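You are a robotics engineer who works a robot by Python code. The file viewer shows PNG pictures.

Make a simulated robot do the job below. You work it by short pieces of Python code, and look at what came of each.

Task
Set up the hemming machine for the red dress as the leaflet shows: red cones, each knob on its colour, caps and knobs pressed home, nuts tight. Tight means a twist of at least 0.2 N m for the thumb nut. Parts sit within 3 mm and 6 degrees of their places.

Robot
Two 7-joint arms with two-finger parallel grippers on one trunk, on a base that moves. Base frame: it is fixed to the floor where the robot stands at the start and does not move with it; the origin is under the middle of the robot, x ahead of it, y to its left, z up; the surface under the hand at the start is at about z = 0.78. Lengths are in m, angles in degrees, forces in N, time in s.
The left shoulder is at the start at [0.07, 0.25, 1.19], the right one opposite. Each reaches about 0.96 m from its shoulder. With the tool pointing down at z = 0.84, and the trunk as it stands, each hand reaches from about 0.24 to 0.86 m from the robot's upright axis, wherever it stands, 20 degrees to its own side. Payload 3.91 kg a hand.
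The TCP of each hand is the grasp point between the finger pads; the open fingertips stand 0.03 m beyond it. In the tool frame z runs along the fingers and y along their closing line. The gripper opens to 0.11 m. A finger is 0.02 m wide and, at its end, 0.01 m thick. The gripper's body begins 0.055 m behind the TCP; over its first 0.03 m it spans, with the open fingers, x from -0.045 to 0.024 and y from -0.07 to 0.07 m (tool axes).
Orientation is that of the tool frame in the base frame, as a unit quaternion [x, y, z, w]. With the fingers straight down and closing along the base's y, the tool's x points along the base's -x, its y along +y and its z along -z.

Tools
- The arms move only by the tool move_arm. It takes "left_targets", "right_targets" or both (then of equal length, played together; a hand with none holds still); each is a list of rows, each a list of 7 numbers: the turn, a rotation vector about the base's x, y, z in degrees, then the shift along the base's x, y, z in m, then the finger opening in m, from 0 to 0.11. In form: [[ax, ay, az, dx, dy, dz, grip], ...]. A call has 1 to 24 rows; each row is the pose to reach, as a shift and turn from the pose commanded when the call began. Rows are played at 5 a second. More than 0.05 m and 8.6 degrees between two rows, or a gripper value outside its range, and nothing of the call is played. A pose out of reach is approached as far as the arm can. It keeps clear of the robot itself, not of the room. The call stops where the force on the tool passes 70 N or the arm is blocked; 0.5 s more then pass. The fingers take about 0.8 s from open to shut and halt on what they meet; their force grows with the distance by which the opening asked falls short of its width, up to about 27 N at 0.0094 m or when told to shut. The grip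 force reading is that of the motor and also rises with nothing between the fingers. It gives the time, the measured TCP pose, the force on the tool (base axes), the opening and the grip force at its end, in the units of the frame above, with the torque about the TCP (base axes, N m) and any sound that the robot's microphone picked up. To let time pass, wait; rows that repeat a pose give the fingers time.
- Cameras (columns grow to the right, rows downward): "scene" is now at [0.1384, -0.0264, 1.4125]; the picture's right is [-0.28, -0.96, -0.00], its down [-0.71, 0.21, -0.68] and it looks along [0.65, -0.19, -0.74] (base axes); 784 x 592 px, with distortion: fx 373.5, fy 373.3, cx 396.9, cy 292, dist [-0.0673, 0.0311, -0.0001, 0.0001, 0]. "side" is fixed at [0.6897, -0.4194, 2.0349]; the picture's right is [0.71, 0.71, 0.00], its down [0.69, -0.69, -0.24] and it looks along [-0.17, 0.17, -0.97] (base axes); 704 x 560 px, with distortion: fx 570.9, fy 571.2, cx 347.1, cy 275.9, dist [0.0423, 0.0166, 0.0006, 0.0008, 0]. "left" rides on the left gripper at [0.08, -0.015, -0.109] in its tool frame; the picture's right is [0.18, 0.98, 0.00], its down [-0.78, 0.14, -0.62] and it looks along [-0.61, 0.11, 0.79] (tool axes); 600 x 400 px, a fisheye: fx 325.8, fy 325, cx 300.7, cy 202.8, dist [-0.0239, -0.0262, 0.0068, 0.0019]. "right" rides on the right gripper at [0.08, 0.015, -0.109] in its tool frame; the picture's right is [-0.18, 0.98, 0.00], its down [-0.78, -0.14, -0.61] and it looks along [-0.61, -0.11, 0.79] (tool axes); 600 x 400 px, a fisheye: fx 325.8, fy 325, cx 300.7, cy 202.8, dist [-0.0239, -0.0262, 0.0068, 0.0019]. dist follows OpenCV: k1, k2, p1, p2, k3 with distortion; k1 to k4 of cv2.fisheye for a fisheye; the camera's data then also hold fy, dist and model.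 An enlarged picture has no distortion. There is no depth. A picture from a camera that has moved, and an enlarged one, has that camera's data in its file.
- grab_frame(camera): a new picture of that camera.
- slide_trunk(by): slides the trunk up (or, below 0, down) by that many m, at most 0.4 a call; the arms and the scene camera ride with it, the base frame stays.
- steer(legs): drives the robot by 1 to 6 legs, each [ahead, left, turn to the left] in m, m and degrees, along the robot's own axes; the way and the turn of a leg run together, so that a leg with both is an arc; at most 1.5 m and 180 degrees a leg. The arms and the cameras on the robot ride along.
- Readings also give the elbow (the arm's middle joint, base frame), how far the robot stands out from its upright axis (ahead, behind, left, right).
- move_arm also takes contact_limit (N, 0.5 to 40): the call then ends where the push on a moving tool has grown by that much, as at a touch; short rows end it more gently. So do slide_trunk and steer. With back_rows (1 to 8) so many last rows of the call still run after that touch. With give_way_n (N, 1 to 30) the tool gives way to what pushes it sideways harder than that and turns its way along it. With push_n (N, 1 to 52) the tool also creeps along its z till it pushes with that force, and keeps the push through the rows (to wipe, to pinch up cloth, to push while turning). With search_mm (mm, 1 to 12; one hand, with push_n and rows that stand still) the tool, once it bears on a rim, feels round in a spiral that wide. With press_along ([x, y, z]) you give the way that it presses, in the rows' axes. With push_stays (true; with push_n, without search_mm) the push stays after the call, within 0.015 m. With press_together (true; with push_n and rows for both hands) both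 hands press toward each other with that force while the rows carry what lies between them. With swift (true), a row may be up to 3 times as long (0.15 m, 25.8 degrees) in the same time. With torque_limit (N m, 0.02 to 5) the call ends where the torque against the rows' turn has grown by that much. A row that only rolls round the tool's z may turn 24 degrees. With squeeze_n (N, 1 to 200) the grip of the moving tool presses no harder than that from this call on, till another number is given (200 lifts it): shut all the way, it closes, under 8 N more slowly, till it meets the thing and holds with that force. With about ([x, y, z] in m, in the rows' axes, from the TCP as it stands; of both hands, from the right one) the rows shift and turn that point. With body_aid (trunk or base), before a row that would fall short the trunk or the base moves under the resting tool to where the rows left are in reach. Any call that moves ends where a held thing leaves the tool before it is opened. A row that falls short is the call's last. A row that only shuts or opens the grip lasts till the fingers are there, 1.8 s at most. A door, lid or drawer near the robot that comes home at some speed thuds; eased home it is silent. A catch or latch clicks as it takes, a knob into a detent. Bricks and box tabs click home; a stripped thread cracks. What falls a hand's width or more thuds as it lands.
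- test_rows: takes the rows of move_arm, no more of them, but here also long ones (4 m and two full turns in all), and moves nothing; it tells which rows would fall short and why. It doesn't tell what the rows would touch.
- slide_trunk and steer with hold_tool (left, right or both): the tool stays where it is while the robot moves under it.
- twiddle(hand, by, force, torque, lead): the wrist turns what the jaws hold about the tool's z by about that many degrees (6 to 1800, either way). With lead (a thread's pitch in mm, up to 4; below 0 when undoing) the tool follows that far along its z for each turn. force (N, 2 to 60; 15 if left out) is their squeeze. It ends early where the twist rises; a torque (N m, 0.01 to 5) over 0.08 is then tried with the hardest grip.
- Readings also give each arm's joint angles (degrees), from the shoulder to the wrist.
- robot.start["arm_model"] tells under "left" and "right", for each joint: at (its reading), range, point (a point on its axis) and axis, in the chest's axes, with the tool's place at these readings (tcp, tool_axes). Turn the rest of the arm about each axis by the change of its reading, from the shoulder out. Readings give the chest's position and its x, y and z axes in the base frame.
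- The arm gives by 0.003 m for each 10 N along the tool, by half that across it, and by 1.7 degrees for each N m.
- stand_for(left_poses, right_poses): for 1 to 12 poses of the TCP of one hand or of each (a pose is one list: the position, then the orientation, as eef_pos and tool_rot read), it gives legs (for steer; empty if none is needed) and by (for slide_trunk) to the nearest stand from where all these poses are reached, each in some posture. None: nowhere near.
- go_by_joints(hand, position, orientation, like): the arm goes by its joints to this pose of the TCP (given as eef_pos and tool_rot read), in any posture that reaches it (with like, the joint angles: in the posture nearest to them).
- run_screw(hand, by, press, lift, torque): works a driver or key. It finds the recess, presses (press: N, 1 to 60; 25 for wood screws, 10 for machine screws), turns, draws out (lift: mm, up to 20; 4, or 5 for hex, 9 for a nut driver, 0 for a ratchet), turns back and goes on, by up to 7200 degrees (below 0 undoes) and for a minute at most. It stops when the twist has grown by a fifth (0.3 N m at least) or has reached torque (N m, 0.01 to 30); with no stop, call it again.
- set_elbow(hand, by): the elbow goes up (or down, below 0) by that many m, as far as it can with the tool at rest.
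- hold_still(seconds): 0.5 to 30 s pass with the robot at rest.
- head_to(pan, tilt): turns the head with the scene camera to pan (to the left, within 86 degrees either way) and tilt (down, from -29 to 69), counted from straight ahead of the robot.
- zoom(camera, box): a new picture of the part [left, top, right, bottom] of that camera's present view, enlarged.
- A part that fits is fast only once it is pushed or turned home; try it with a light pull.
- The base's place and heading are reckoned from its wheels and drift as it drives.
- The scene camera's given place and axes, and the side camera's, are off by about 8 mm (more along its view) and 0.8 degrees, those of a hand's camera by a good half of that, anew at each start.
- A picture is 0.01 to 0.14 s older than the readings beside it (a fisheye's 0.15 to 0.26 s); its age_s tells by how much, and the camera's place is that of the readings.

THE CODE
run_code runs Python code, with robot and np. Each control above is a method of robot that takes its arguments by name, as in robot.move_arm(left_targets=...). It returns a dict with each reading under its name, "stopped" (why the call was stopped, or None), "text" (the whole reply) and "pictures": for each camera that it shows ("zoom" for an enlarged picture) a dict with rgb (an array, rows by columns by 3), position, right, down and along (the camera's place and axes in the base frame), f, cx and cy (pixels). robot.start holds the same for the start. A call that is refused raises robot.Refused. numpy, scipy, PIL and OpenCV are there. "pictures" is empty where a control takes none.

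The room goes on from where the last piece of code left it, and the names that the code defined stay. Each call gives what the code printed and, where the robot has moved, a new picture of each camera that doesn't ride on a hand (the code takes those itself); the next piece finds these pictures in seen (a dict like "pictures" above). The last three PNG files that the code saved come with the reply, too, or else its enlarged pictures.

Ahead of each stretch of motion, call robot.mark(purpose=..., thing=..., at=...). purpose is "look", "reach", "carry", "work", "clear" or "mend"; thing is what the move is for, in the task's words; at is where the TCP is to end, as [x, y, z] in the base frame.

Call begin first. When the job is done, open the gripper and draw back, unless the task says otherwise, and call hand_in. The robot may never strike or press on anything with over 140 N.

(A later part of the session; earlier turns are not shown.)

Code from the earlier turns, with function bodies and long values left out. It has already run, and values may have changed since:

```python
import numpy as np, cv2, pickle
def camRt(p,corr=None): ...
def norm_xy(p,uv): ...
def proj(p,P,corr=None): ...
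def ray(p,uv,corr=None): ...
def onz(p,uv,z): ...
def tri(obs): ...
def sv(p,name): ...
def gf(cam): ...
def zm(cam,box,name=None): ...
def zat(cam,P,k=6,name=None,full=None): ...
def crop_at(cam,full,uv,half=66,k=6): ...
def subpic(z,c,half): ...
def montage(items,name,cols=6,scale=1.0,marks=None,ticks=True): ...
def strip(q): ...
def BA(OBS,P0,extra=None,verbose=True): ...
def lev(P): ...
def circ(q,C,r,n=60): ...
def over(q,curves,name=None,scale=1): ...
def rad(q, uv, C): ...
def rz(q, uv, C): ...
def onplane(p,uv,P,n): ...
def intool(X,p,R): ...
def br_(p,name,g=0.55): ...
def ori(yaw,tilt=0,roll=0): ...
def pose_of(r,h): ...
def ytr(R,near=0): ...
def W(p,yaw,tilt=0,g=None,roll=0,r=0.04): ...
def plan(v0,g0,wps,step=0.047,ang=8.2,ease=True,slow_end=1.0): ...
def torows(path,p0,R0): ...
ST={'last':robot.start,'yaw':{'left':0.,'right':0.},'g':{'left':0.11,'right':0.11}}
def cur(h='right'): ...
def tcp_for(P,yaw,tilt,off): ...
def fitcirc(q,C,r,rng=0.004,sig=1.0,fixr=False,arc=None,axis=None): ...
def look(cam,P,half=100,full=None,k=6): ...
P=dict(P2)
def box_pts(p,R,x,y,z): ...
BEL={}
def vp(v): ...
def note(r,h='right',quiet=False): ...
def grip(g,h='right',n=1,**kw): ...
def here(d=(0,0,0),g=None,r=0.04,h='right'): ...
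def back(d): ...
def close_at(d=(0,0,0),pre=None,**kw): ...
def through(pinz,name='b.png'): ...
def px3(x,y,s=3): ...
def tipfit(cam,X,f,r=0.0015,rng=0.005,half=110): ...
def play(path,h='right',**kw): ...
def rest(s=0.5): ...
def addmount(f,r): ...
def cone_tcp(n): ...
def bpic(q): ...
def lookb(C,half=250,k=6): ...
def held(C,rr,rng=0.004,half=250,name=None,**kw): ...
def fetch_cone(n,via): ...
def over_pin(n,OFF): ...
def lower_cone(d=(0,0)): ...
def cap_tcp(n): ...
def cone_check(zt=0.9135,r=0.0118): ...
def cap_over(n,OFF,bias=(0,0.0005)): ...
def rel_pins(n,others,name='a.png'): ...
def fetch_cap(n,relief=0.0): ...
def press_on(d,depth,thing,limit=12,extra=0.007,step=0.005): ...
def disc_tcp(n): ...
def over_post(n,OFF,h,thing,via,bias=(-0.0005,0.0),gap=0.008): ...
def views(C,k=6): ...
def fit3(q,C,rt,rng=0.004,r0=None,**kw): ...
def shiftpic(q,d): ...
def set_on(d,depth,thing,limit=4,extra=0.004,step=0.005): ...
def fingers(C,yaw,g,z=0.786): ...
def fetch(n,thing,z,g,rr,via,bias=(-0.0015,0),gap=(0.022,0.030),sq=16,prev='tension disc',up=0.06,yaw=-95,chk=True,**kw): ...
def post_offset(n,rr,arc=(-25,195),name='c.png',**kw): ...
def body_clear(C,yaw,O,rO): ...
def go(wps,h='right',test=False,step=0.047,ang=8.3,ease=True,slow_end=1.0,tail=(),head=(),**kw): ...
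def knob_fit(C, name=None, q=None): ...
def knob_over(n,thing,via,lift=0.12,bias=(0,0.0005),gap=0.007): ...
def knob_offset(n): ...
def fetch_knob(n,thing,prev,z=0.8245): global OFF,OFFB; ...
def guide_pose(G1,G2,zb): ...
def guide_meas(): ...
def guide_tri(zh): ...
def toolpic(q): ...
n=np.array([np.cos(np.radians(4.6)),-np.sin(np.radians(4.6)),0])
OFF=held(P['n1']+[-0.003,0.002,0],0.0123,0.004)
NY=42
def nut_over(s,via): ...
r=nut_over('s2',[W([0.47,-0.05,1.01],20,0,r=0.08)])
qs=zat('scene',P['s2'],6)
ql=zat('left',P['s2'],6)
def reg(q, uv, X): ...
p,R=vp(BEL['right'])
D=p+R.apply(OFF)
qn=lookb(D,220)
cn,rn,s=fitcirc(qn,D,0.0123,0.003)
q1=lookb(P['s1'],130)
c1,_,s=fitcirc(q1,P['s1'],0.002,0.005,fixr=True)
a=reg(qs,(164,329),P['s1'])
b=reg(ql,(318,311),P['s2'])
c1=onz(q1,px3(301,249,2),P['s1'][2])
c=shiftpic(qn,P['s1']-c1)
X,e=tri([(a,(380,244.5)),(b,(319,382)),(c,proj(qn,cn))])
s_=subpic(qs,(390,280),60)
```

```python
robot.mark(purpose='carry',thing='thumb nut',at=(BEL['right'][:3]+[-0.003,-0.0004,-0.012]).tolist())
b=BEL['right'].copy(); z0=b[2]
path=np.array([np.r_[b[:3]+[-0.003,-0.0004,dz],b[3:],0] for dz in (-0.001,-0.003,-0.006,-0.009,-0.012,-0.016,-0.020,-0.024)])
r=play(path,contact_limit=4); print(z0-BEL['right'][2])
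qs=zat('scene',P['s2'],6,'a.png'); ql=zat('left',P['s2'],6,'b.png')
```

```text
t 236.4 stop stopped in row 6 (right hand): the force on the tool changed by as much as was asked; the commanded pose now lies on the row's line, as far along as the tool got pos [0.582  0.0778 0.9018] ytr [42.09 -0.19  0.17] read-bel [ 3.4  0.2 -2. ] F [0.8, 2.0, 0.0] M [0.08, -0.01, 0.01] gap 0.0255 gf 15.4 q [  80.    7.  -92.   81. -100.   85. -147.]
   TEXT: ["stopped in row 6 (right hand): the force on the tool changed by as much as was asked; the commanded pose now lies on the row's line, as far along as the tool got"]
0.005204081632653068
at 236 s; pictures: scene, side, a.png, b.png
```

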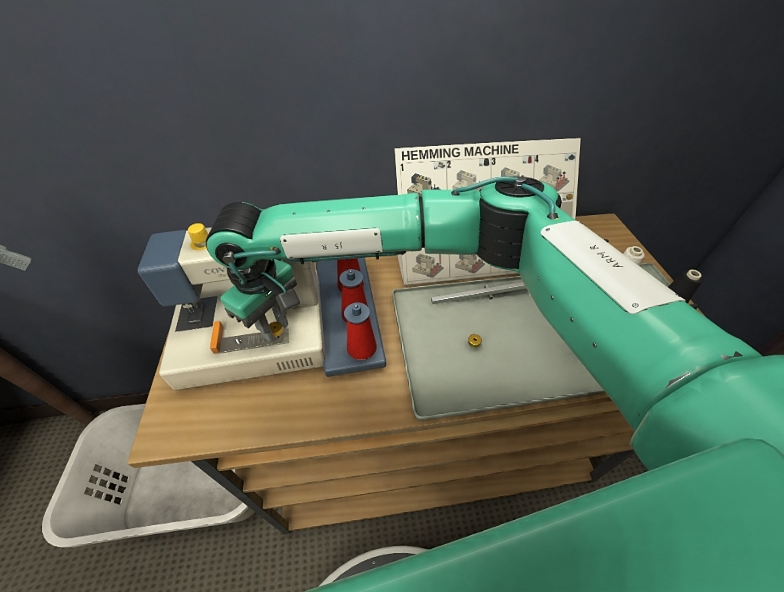

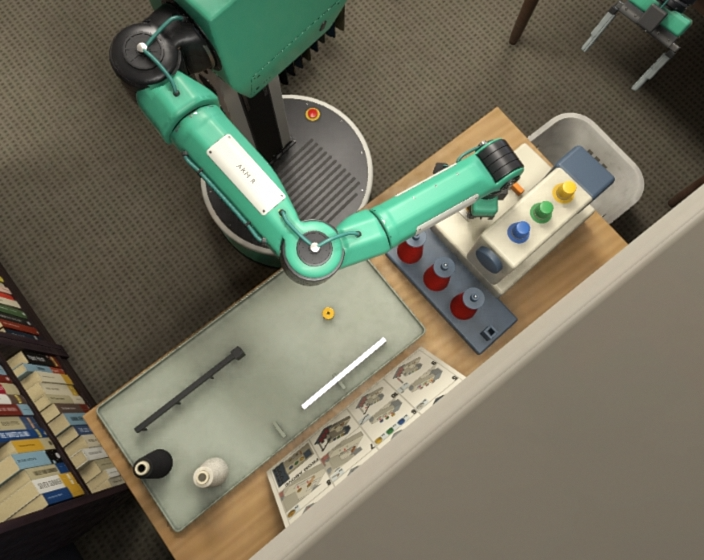

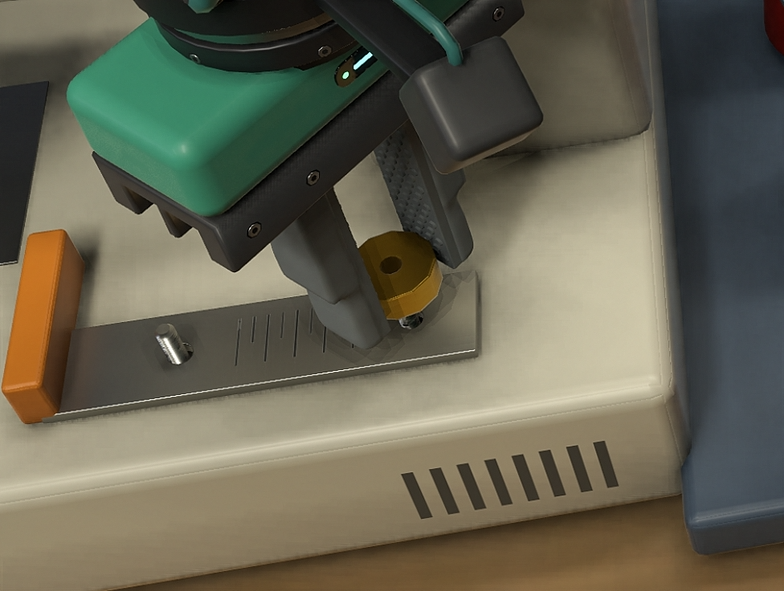

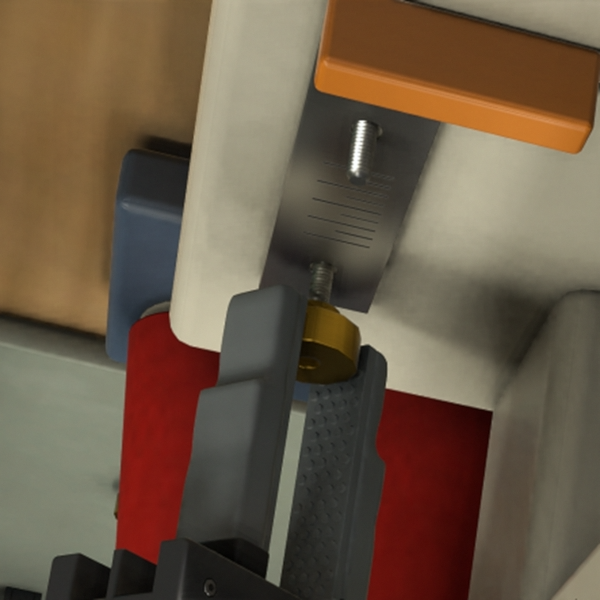

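```python
def nut_tri(us,us_ref,ul,ul_ref,s,sref,uh_ref=None):
    a=reg(qs,us_ref,P[sref]); b=reg(ql,ul_ref,P[sref])
    X,e=tri([(a,us),(b,ul)]); print('needed',((P[s]-X)*1000).round(1),e); return X
X=nut_tri((391,265),(165,329),(309,364),(356.5,181),'s2','s1')
p,R=vp(BEL['right']); D=p+R.apply(OFF)
qn=lookb(D,220); cn,rn,s=fitcirc(qn,D,0.0126,0.003); print('nut',(cn-D)*1000,rn)
q1=lookb(P['s1'],130); over(q1,[proj(q1,P['s1'])],'a.png',scale=2); over(qn,[circ(qn,cn,rn)],'c.png',scale=1.5)
s_=subpic(ql,(319,330),60); b=reg(s_,np.array([356.5,181])-[259,270],P['s1']); over(s_,[proj(b,P['s2']),proj(b,X),proj(b,P['s2']-[0,0,0.0155])],'b.png',scale=5)
```

```text
needed [ -0.4   0.7 -14.2] [np.float64(0.3), np.float64(0.3)]
nut [-0.02   -0.0517  0.    ] 0.0130203026333566
at 236 s; pictures: a.png, c.png, b.png
```

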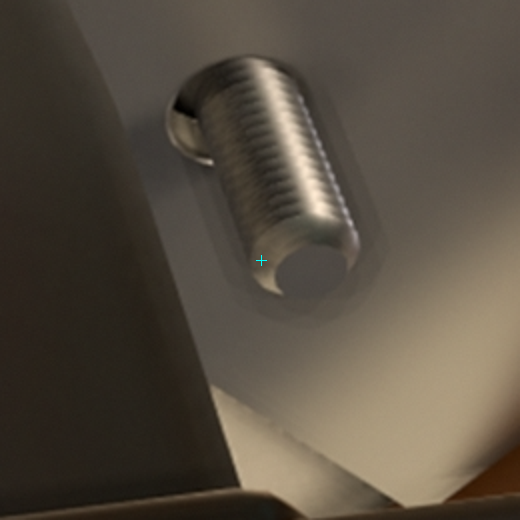

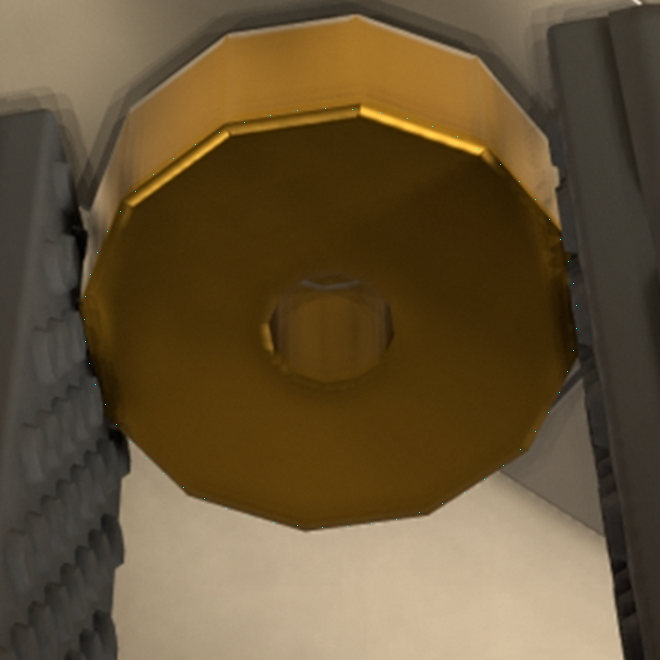

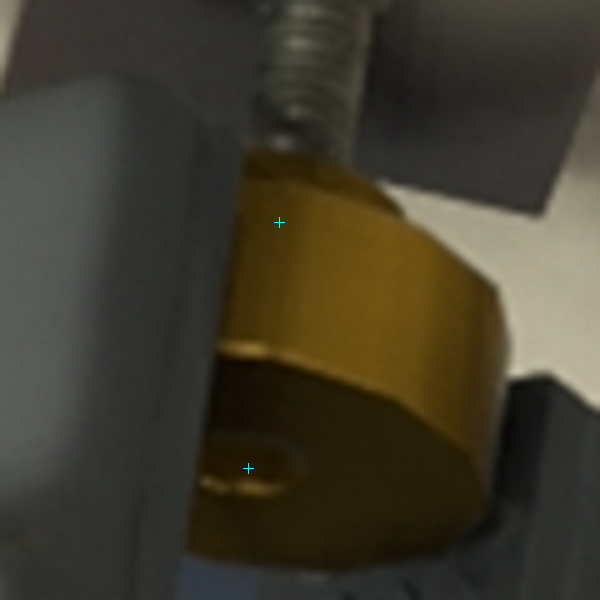

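```python
robot.mark(purpose='work',thing='thumb nut',at=(BEL['right'][:3]+[-0.0004,0.0007,-0.002]).tolist())
b=BEL['right'].copy(); z0=cur()[2]
path=np.array([np.r_[b[:3]+[-0.0004,0.0007,0],b[3]-a,b[4:],0] for a in (0,0,8,22,38,54,70,84,90)])
r=play(path,push_n=5); print('sank',z0-cur()[2]); print(r['text'][-600:])
qs=zat('scene',P['s2'],6,'a.png'); ql=zat('left',P['s2'],6,'b.png')
```

```text
t 238.7 stop None pos [0.5817 0.0803 0.8914] ytr [-48.16  -0.07   0.41] read-bel [ 3.4  0.2 -2. ] F [2.4, 4.0, 2.1] M [0.02, 0.01, 0.01] gap 0.0255 gf 15.9 q [  76.    6.  -88.   81. -104.   88.  -58.]
sank 0.010400000000000076
t: [0.408, 0.913, 0.003, 0.002]
right_ft_force: [2.4, 4.0, 2.1]
right_moment: [0.02, 0.01, 0.01]
right_finger_gap: 0.0255
right_grip_force: 15.9
right_joint angles: [76.0, 6.5, -87.9, 80.9, -104.2, 87.8, -57.5]
right_elbow: [0.4579, -0.2777, 1.1011]
right joints allow a turn about the tool's z of: [250.0, -110.0]
trunk travel left (down, up): [-0.632, 0.308]
robot x, y, heading: [-0.0006, 0.0001, 0.0]
stands out: [0.669, 0.29, 0.686, 0.338]
chest position: [0.0048, 0.0033, 1.1974]
chest axes: [[1.0, 0.0001, -0.0043], [-0.0001, 1.0, -0.0026], [0.0043, 0.0026, 1.0]]
head pan, tilt: [-16.3, 47.1]
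at 239 s; pictures: scene, side, a.png, b.png
```

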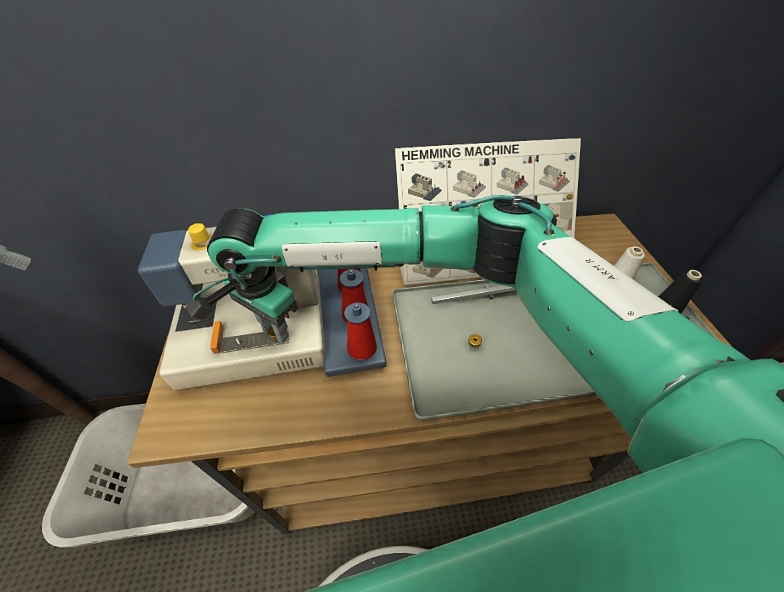

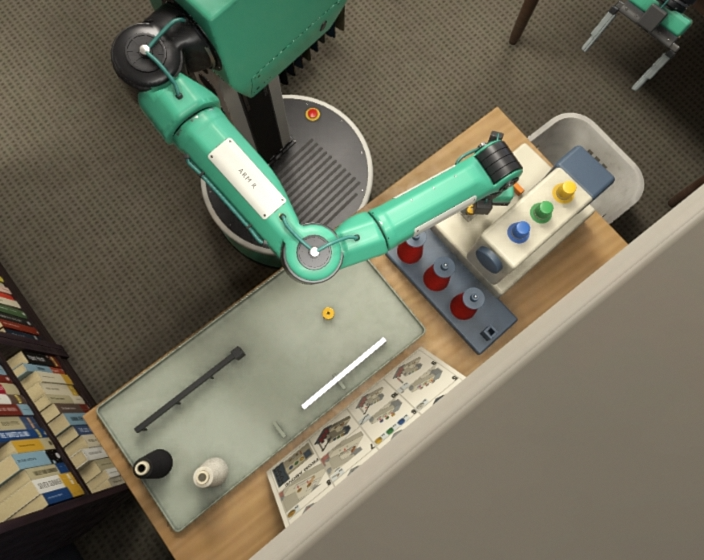

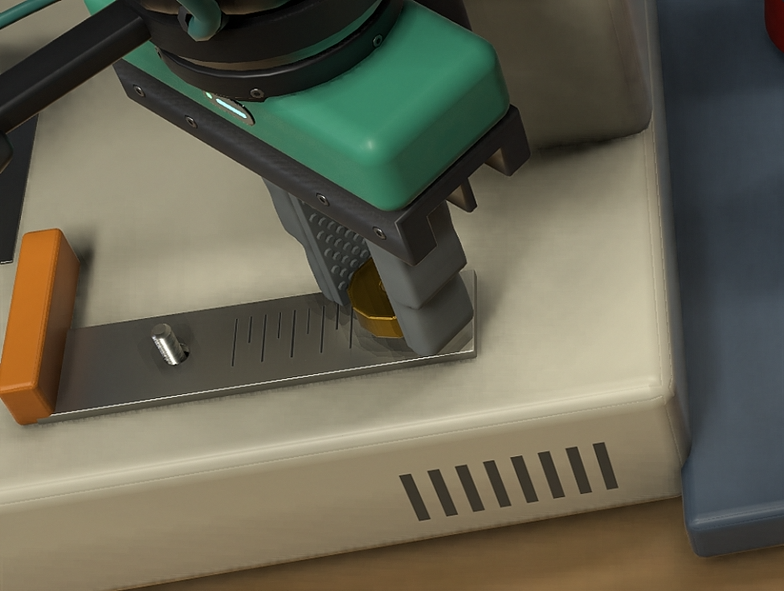

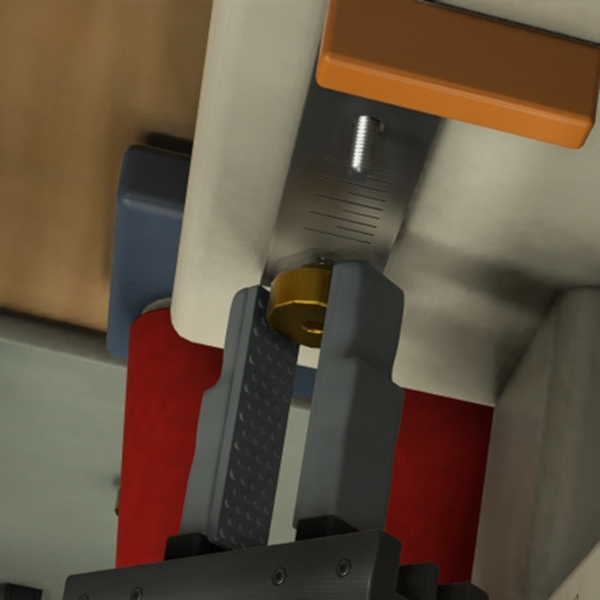

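```python
def nut_z(s='s2'):
    # height of the nut's top from the hand camera, taking it to be on the stud's axis
    C=np.r_[P[s][:2],0.868]; return C
b=BEL['right'].copy(); b[:2]+=[0.0003,0.0005]
robot.mark(purpose='work',thing='thumb nut',at=b[:3].tolist())
path=np.array([np.r_[BEL['right'],0.033],np.r_[b[:3],-44,b[4:],0.033]]+[np.r_[b[:3],a,b[4:],0.033] for a in (-22,0,22,42)])
r=play(path)
qs=zat('scene',P['s2'],6,'a.png'); ql=zat('left',P['s2'],6,'b.png'); qh=zat('right',P['s2'],4,'c.png')
```

```text
t 241.0 stop None pos [0.5807 0.0794 0.8916] ytr [42.35  0.21  0.08] read-bel [ 2.1 -1.2 -1.8] F [1.0, -0.2, 0.0] M [-0.04, 0.0, -0.03] gap 0.0328 gf 0.1 q [  80.    6.  -94.   80.  -99.   84. -147.]
at 241 s; pictures: scene, side, a.png, b.png, c.png
```

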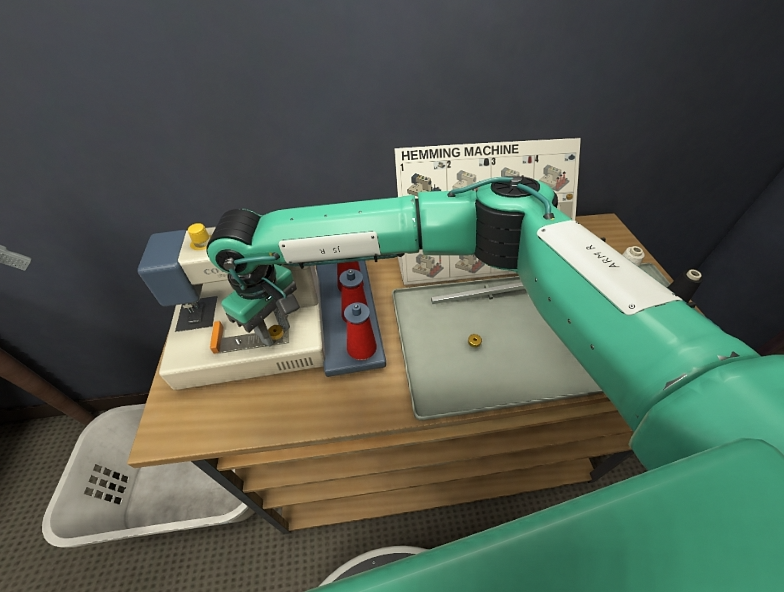

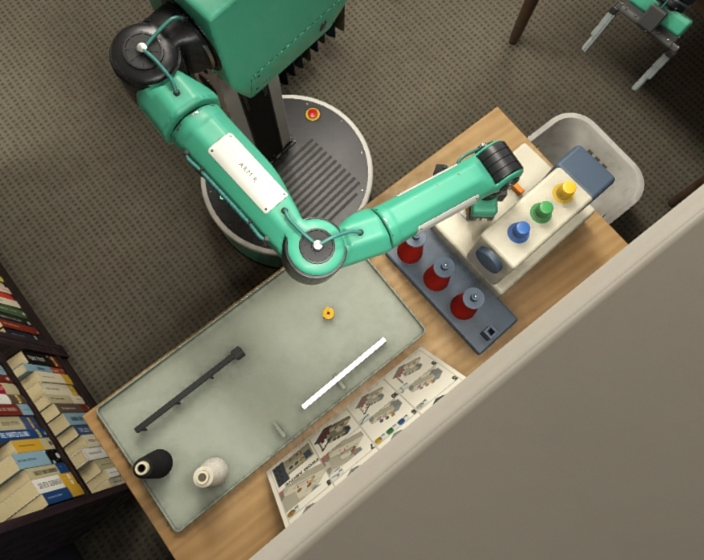

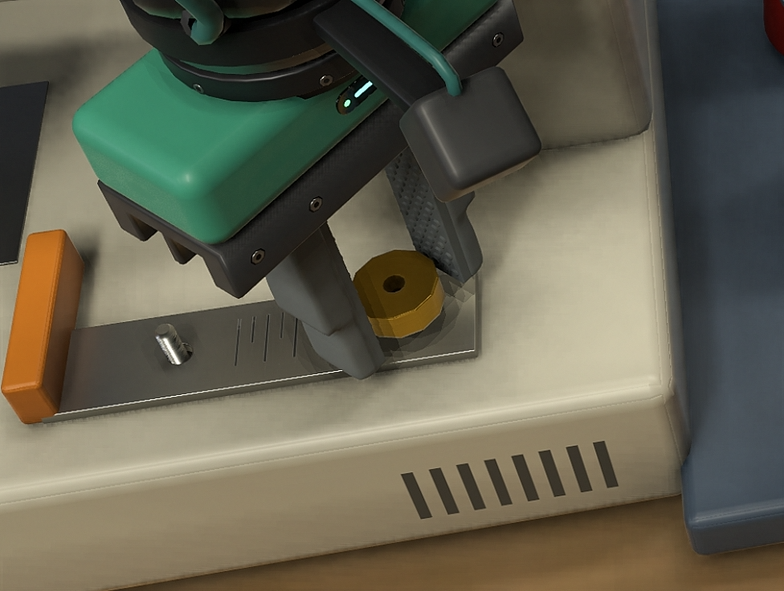

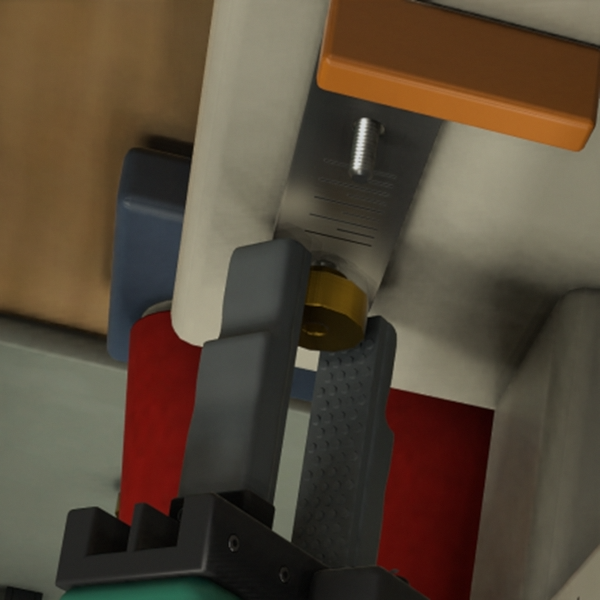

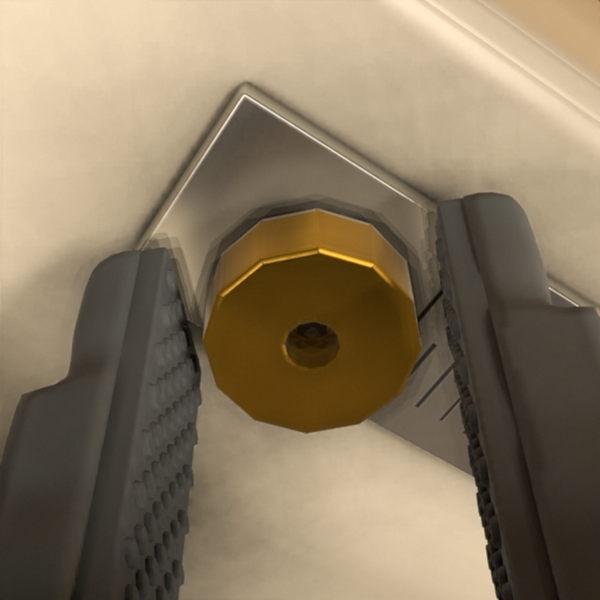

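```python
def nut_height(s,ref,us=None,uref=None):
    q=zat('scene',P[s],6); C=np.r_[P[s][:2],0.869]
    if uref is not None: q=reg(q,uref,P[ref])
    if us is None:
        c,r_,sc=fitcirc(q,C,0.0032,0.006,fixr=True); us=proj(q,c)
    rr,z=rz(q,us,P[s]); print('hole px',np.round(us,1),'off axis',round(rr*1000,1),'top z',round(z,4),'gap to plate mm',round((z-0.014-0.8512)*1000,1)); return z
z=nut_height('s2','s1',(395,284),(165,329))
C=np.r_[P['s2'][:2],z]; C[2]=BEL['right'][2]-0.0018-(0.8916-z)
held(np.r_[BEL['right'][:2],C[2]],0.0128,0.004,name='a.png')
```

```text
hole px [395 284] off axis 0.3 top z 0.8717 gap to plate mm 6.5
seen [0.58   0.0827 0.8717] d [1.5 2.  0. ] r 0.01317 score 1.52 tool [-0.0025  0.0005  0.0217]
at 241 s; pictures: a.png
```

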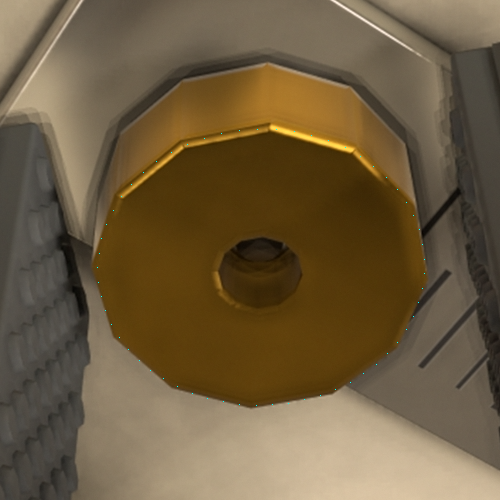

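```python
t0=ST['last']['t']
r=robot.twiddle(hand='right',by=130,force=15,torque=0.3,lead=1.0); note(r); print(r['t']-t0); print([k for k in r.keys()])
qs=zat('scene',P['s2'],6,'a.png')
```

```text
t 247.6 stop None pos [0.5818 0.0809 0.891 ] ytr [-87.73   0.24  -0.08] read-bel [ 3.2  0.3 -2.4] F [0.1, 0.6, -0.1] M [-0.04, 0.0, 0.02] gap 0.041 gf 0.1 q [  77.    6.  -90.   80. -102.   86.  -18.]
   TEXT: ['fingers rolled: 130.0', 'strokes: 2']
6.599999999999994
['stopped', 'text', 't', 'left_eef_pos', 'left_tool_rot', 'left_ft_force', 'left_mean force', 'left_moment', 'left_finger_gap', 'left_grip_force', 'left_joint angles', 'left_elbow', 'right_eef_pos', 'right_tool_rot', 'right_ft_force', 'right_mean force', 'right_moment', 'right_finger_gap', 'right_grip_force', 'right_joint angles', 'right_elbow', 'trunk travel left (down, up)', 'robot x, y, heading', 'stands out', 'chest position', 'chest axes', 'head pan, tilt', 'fingers rolled', 'strokes', 'pictures']
at 248 s; pictures: scene, side, a.png
```

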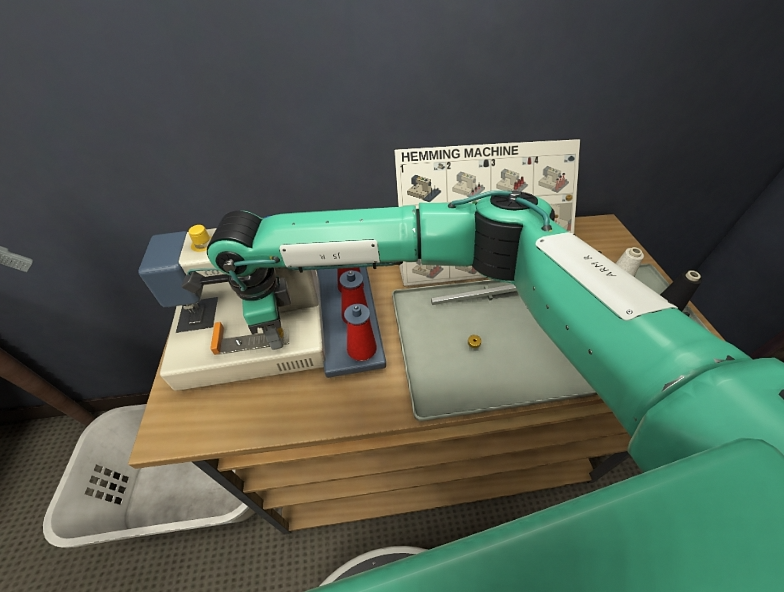

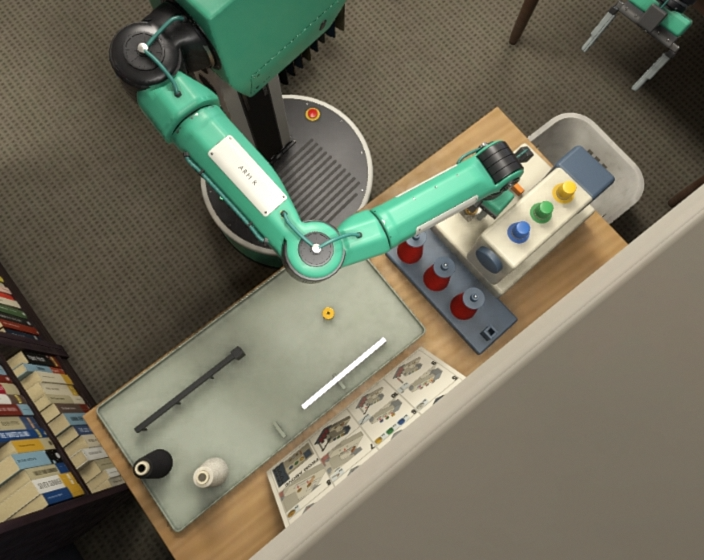

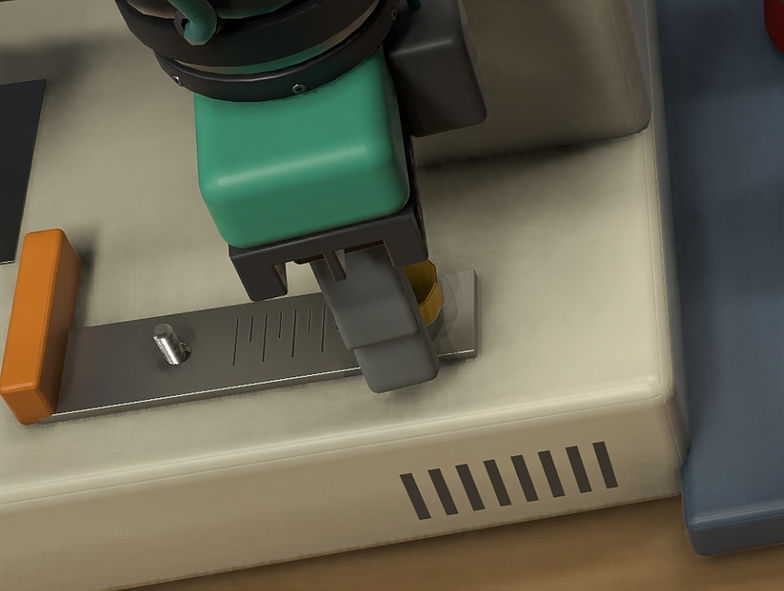

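```python
BEL['right'][3]=-88; BEL['right'][2]-=0.0004; ST['g']['right']=0.041; ST['yaw']['right']=-88
YA,YB=52,-88
def wind_back(dz=0.0,g=0.033):
    b=BEL['right'].copy(); n=int(np.ceil((YA-b[3])/23.5)); rows=[]
    if ST['g']['right']<0.03: rows.append(np.r_[b,g])
    else: g=ST['g']['right']
    b2=b.copy()
    rows+=[np.r_[b[:3],a,b[4:],g] for a in np.linspace(b[3],YA,n+1)[1:]]
    return play(np.array(rows))
def stroke(lead=0.001,tl=0.1,sq=13):
    b=BEL['right'].copy(); n=int(np.ceil((b[3]-YB)/23.5))
    rows=[np.r_[b,0.0]]+[np.r_[b[:2],b[2]-lead*(b[3]-a)/360,a,b[4:],0.0] for a in np.linspace(b[3],YB,n+1)[1:]]
    return play(np.array(rows),torque_limit=tl,squeeze_n=sq)
r=wind_back(); nut_height('s2','s1',None,None)
r=stroke(0.0)
if not r['stopped']:
    r=wind_back(); nut_height('s2','s1'); qs=zat('scene',P['s2'],6,'a.png')
```

```text
t 249.3 stop None pos [0.5815 0.0814 0.8911] ytr [52.21  0.15 -0.31] read-bel [ 2.9  0.8 -1.9] F [-0.3, -0.1, -0.8] M [-0.02, 0.02, -0.01] gap 0.041 gf 0.1 q [  82.    6.  -97.   80.  -97.   81. -157.]
hole px [392.3 284.1] off axis 0.3 top z 0.8711 gap to plate mm 5.9
t 251.8 stop None pos [0.5818 0.0779 0.8899] ytr [-87.89  -0.24  -0.09] read-bel [ 3.2 -2.7 -3.1] F [-1.0, -6.7, -0.3] M [-0.17, -0.02, 0.02] gap 0.026 gf 12.5 q [  78.    6.  -91.   80. -102.   86.  -18.]
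t 254.7 stop None pos [0.5819 0.0816 0.8919] ytr [52.36  0.05 -0.36] read-bel [ 3.3  1.  -1.1] F [0.5, 0.3, 0.1] M [-0.01, 0.01, -0.01] gap 0.0328 gf 0.1 q [  82.    6.  -97.   80.  -97.   81. -157.]
hole px [391.8 285.7] off axis 0.3 top z 0.8709 gap to plate mm 5.7
at 255 s; pictures: scene, side, a.png
```

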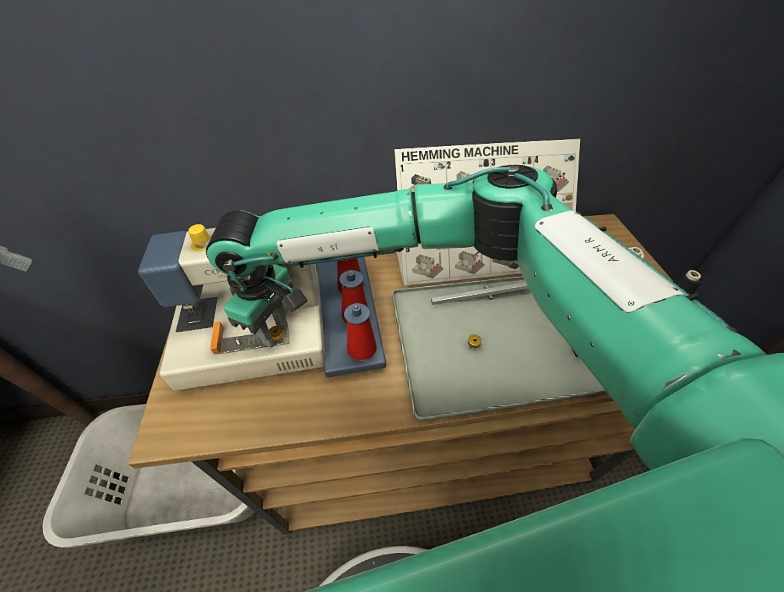

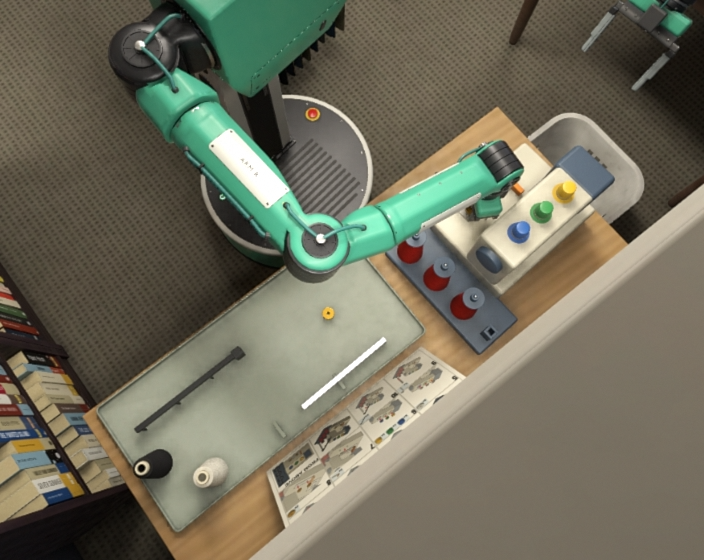

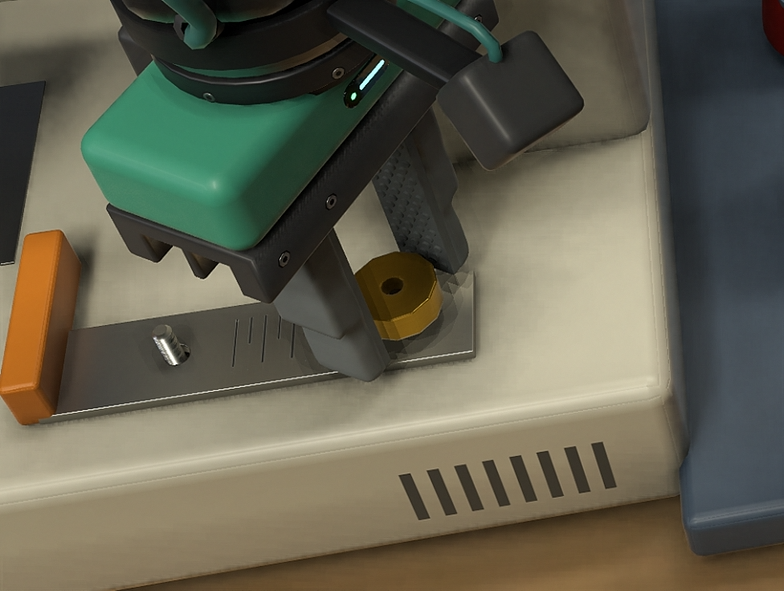

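```python
import io,contextlib
def run_down(s,nmax,lead=0.001):
    for i in range(nmax):
        with contextlib.redirect_stdout(io.StringIO()):
            r=stroke(lead)
        print(i,'t',r['t'],'yaw',round(cur()[3]),'F',r['right_ft_force'],'M',r['right_moment'],'gap',r['right_finger_gap'],'z',r['right_eef_pos'][2],r['stopped'],[l for l in r['text'].split('\n') if 'heard' in l])
        if r['stopped'] or abs(r['right_moment'][2])>0.1 or np.linalg.norm(r['right_ft_force'])>14: return r
        with contextlib.redirect_stdout(io.StringIO()):
            r=wind_back()
        if r['stopped']: print(r['stopped']); return r
        nut_height(s,None)
    return r
YA=50
b=BEL['right'].copy(); b[1]-=0.0015; b[2]-=0.0006; b[3]=50
play(np.array([np.r_[b,0.033]]))
r=run_down('s2',6); qs=zat('scene',P['s2'],6,'a.png')
```

```text
t 255.3 stop None pos [0.5821 0.0805 0.8896] ytr [50.41  0.25 -0.26] read-bel [ 3.5  1.4 -2.8] F [0.6, 0.7, -0.2] M [0.01, 0.02, 0.0] gap 0.0328 gf 0.2 q [  82.    6.  -97.   80.  -97.   81. -155.]
0 t 257.5 yaw -88 F [1.7, 2.1, 0.5] M [0.01, 0.04, 0.07] gap 0.0263 z 0.8909 None []
hole px [392.5 287.7] off axis 0.2 top z 0.8704 gap to plate mm 5.2
1 t 261.8 yaw -88 F [1.6, 1.9, 0.3] M [-0.01, -0.06, 0.04] gap 0.0256 z 0.889 None []
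hole px [392.9 287.9] off axis 0.2 top z 0.8702 gap to plate mm 5.0
2 t 266.2 yaw -88 F [2.2, 2.9, 0.5] M [0.04, -0.01, 0.05] gap 0.0263 z 0.8889 None []
hole px [393.6 286.8] off axis 0.3 top z 0.8696 gap to plate mm 4.4
3 t 271.4 yaw -88 F [3.1, 0.5, 0.7] M [0.03, -0.08, -0.04] gap 0.0261 z 0.8877 None []
hole px [393.1 289. ] off axis 0.2 top z 0.8694 gap to plate mm 4.2
4 t 276.9 yaw -88 F [2.3, 5.3, 0.1] M [0.14, -0.05, 0.01] gap 0.026 z 0.888 None []
hole px [393.3 289.9] off axis 0.3 top z 0.8689 gap to plate mm 3.7
5 t 282.1 yaw -88 F [2.2, 3.3, 0.3] M [0.04, -0.01, 0.03] gap 0.0263 z 0.8881 None []
hole px [394.  290.2] off axis 0.2 top z 0.8685 gap to plate mm 3.3
at 284 s; pictures: scene, side, a.png
```

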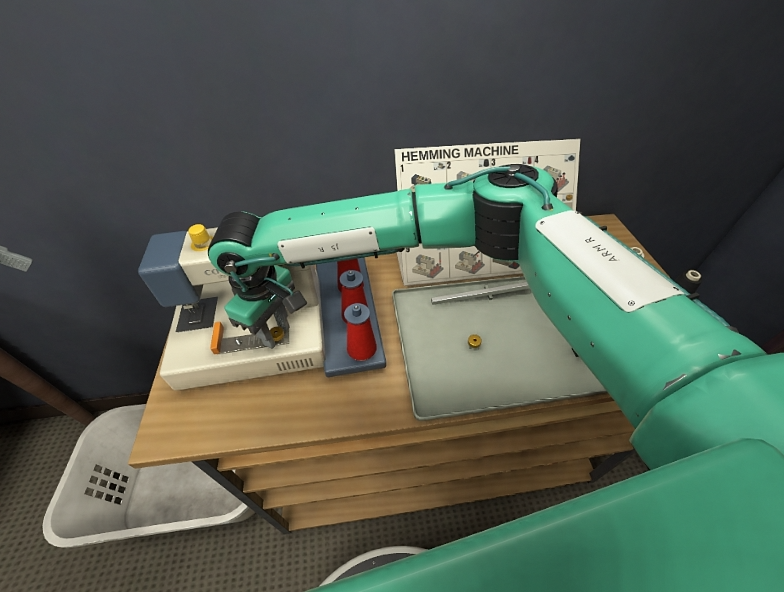

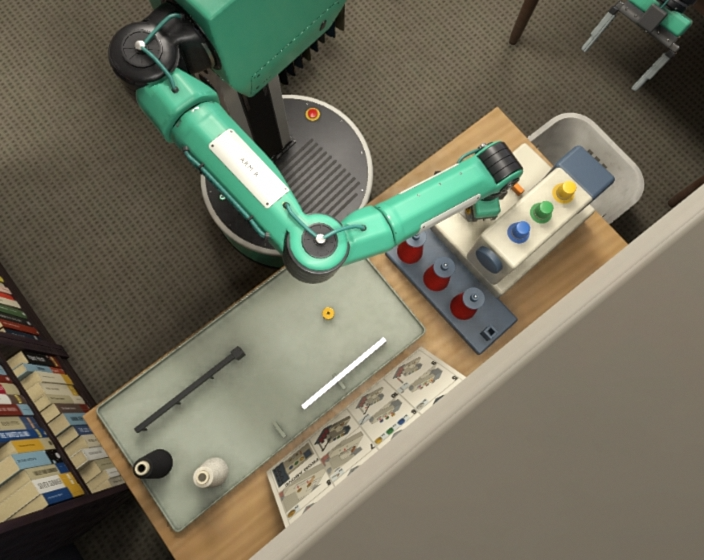

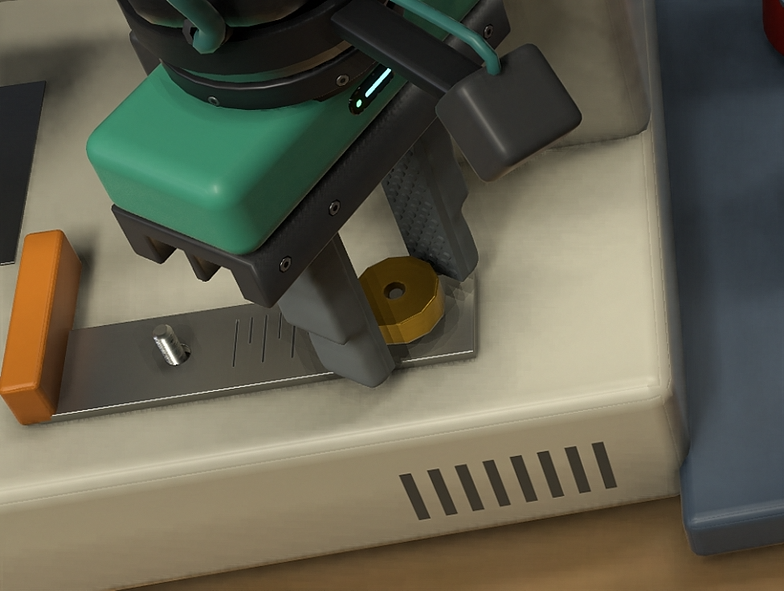

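```python
r=run_down('s2',12); qs=zat('scene',P['s2'],6,'a.png'); ql=zat('left',P['s2'],6,'b.png'); print(BEL['right'],cur())
```

```text
0 t 286.7 yaw -88 F [1.8, 2.2, 1.3] M [0.05, 0.0, 0.04] gap 0.0254 z 0.8894 None []
hole px [394.  291.1] off axis 0.3 top z 0.8681 gap to plate mm 2.9
1 t 290.8 yaw -88 F [2.8, 2.0, 0.8] M [0.0, -0.02, 0.02] gap 0.0265 z 0.8865 None []
hole px [394.3 291.7] off axis 0.2 top z 0.8676 gap to plate mm 2.4
2 t 294.7 yaw 4 F [0.5, -0.2, 0.6] M [0.06, -0.03, -0.03] gap 0.0258 z 0.8865 stopped in row 4 (right hand): the torque grew by the amount asked; the commanded pose is now the measured one []
[0.5786 0.0791 0.8892 3.5306 0.     0.    ] [ 0.5818  0.0789  0.8865  4.012   0.3557 -0.3317]
at 295 s; pictures: scene, side, a.png, b.png
```

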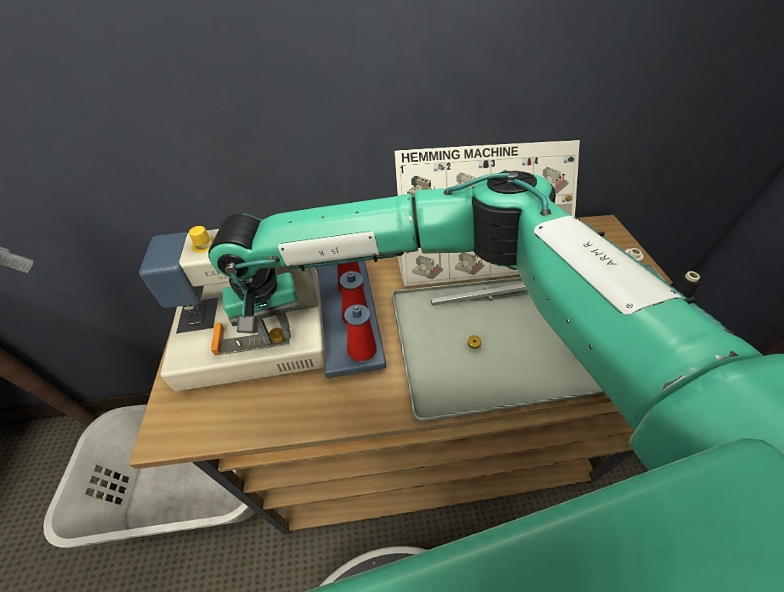

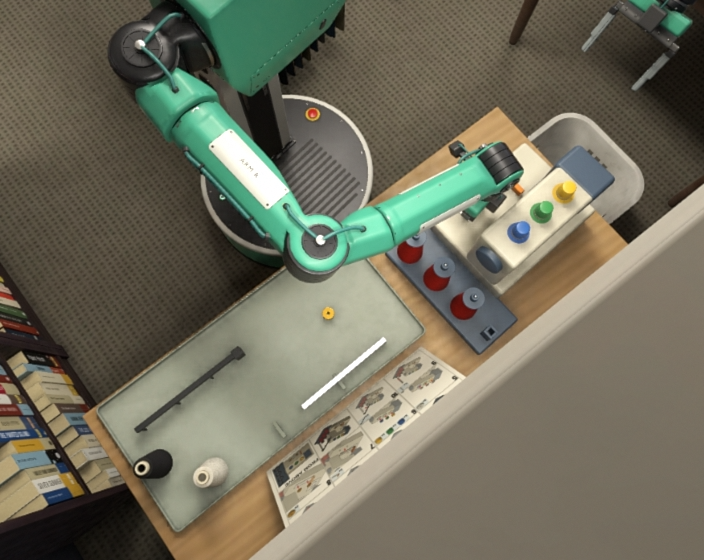

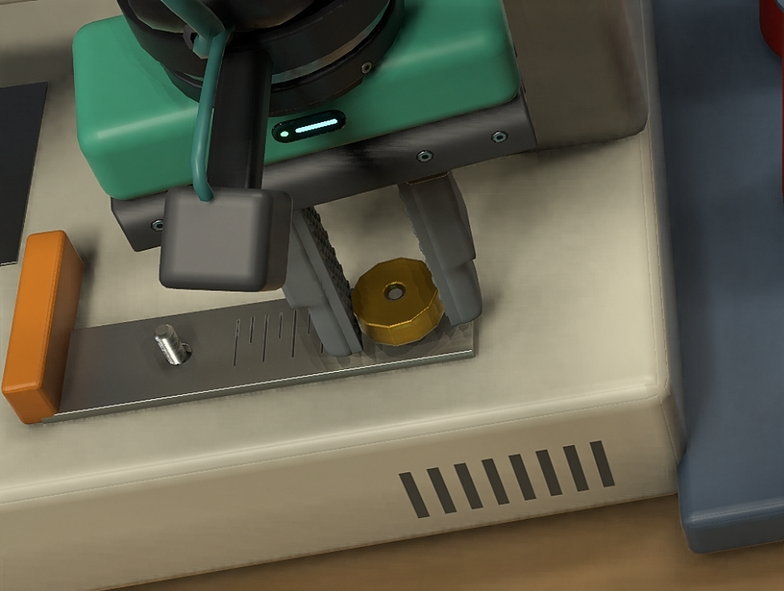

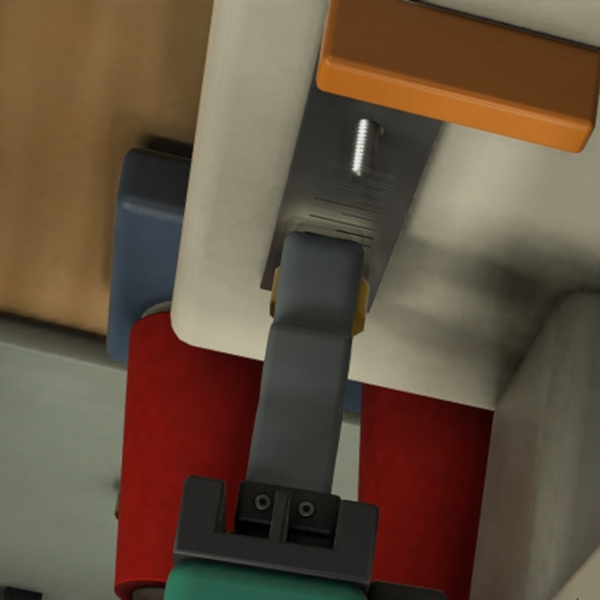

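```python
def tighten(tl=0.28,step=6,ymin=-88):
    b=BEL['right'].copy(); ang=np.arange(b[3]-step,ymin-1e-6,-step)[:22]
    rows=[np.r_[b,0.0]]+[np.r_[b[:3],a,b[4:],0.0] for a in ang]
    return play(np.array(rows),torque_limit=tl,squeeze_n=200)
BEL['right'][3]=4.0
r=tighten(); print(r['text'][:400]); nut_height('s2',None)
```

```text
t 300.8 stop stopped in row 16 (right hand): the torque grew by the amount asked; the commanded pose is now the measured one pos [0.5821 0.0793 0.8864] ytr [-79.54   0.1   -0.23] read-bel [ 3.5  0.2 -2.8] F [1.7, 0.2, 0.2] M [-0.05, -0.07, -0.09] gap 0.0251 gf 26.0 q [  79.    6.  -93.   80. -100.   84.  -26.]
   TEXT: ['stopped in row 16 (right hand): the torque grew by the amount asked; the commanded pose is now the measured one']
t: 300.8
left_eef_pos: [0.5991, 0.4122, 1.0719]
left_tool_rot: [0.663, 0.665, -0.244, 0.241]
left_ft_force: [0.3, 0.2, 0.0]
left_moment: [0.01, 0.01, 0.03]
left_finger_gap: 0.1097
left_grip_force: 0.0
left_joint angles: [71.8, 66.8, -61.9, 84.6, 120.2, -88.4, -71.6]
left_elbow: [0.239, 0.6095, 1.1585]
right_eef_pos: [0.5821, 0.0793, 0.8864]
right_tool_rot: [0.64, 0.769, -0.001, -0.002]
right_ft_fo
hole px [425.  274.9] off axis 10.2 top z 0.8699 gap to plate mm 4.7
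at 301 s; pictures: scene, side, 793_zoom.png
```

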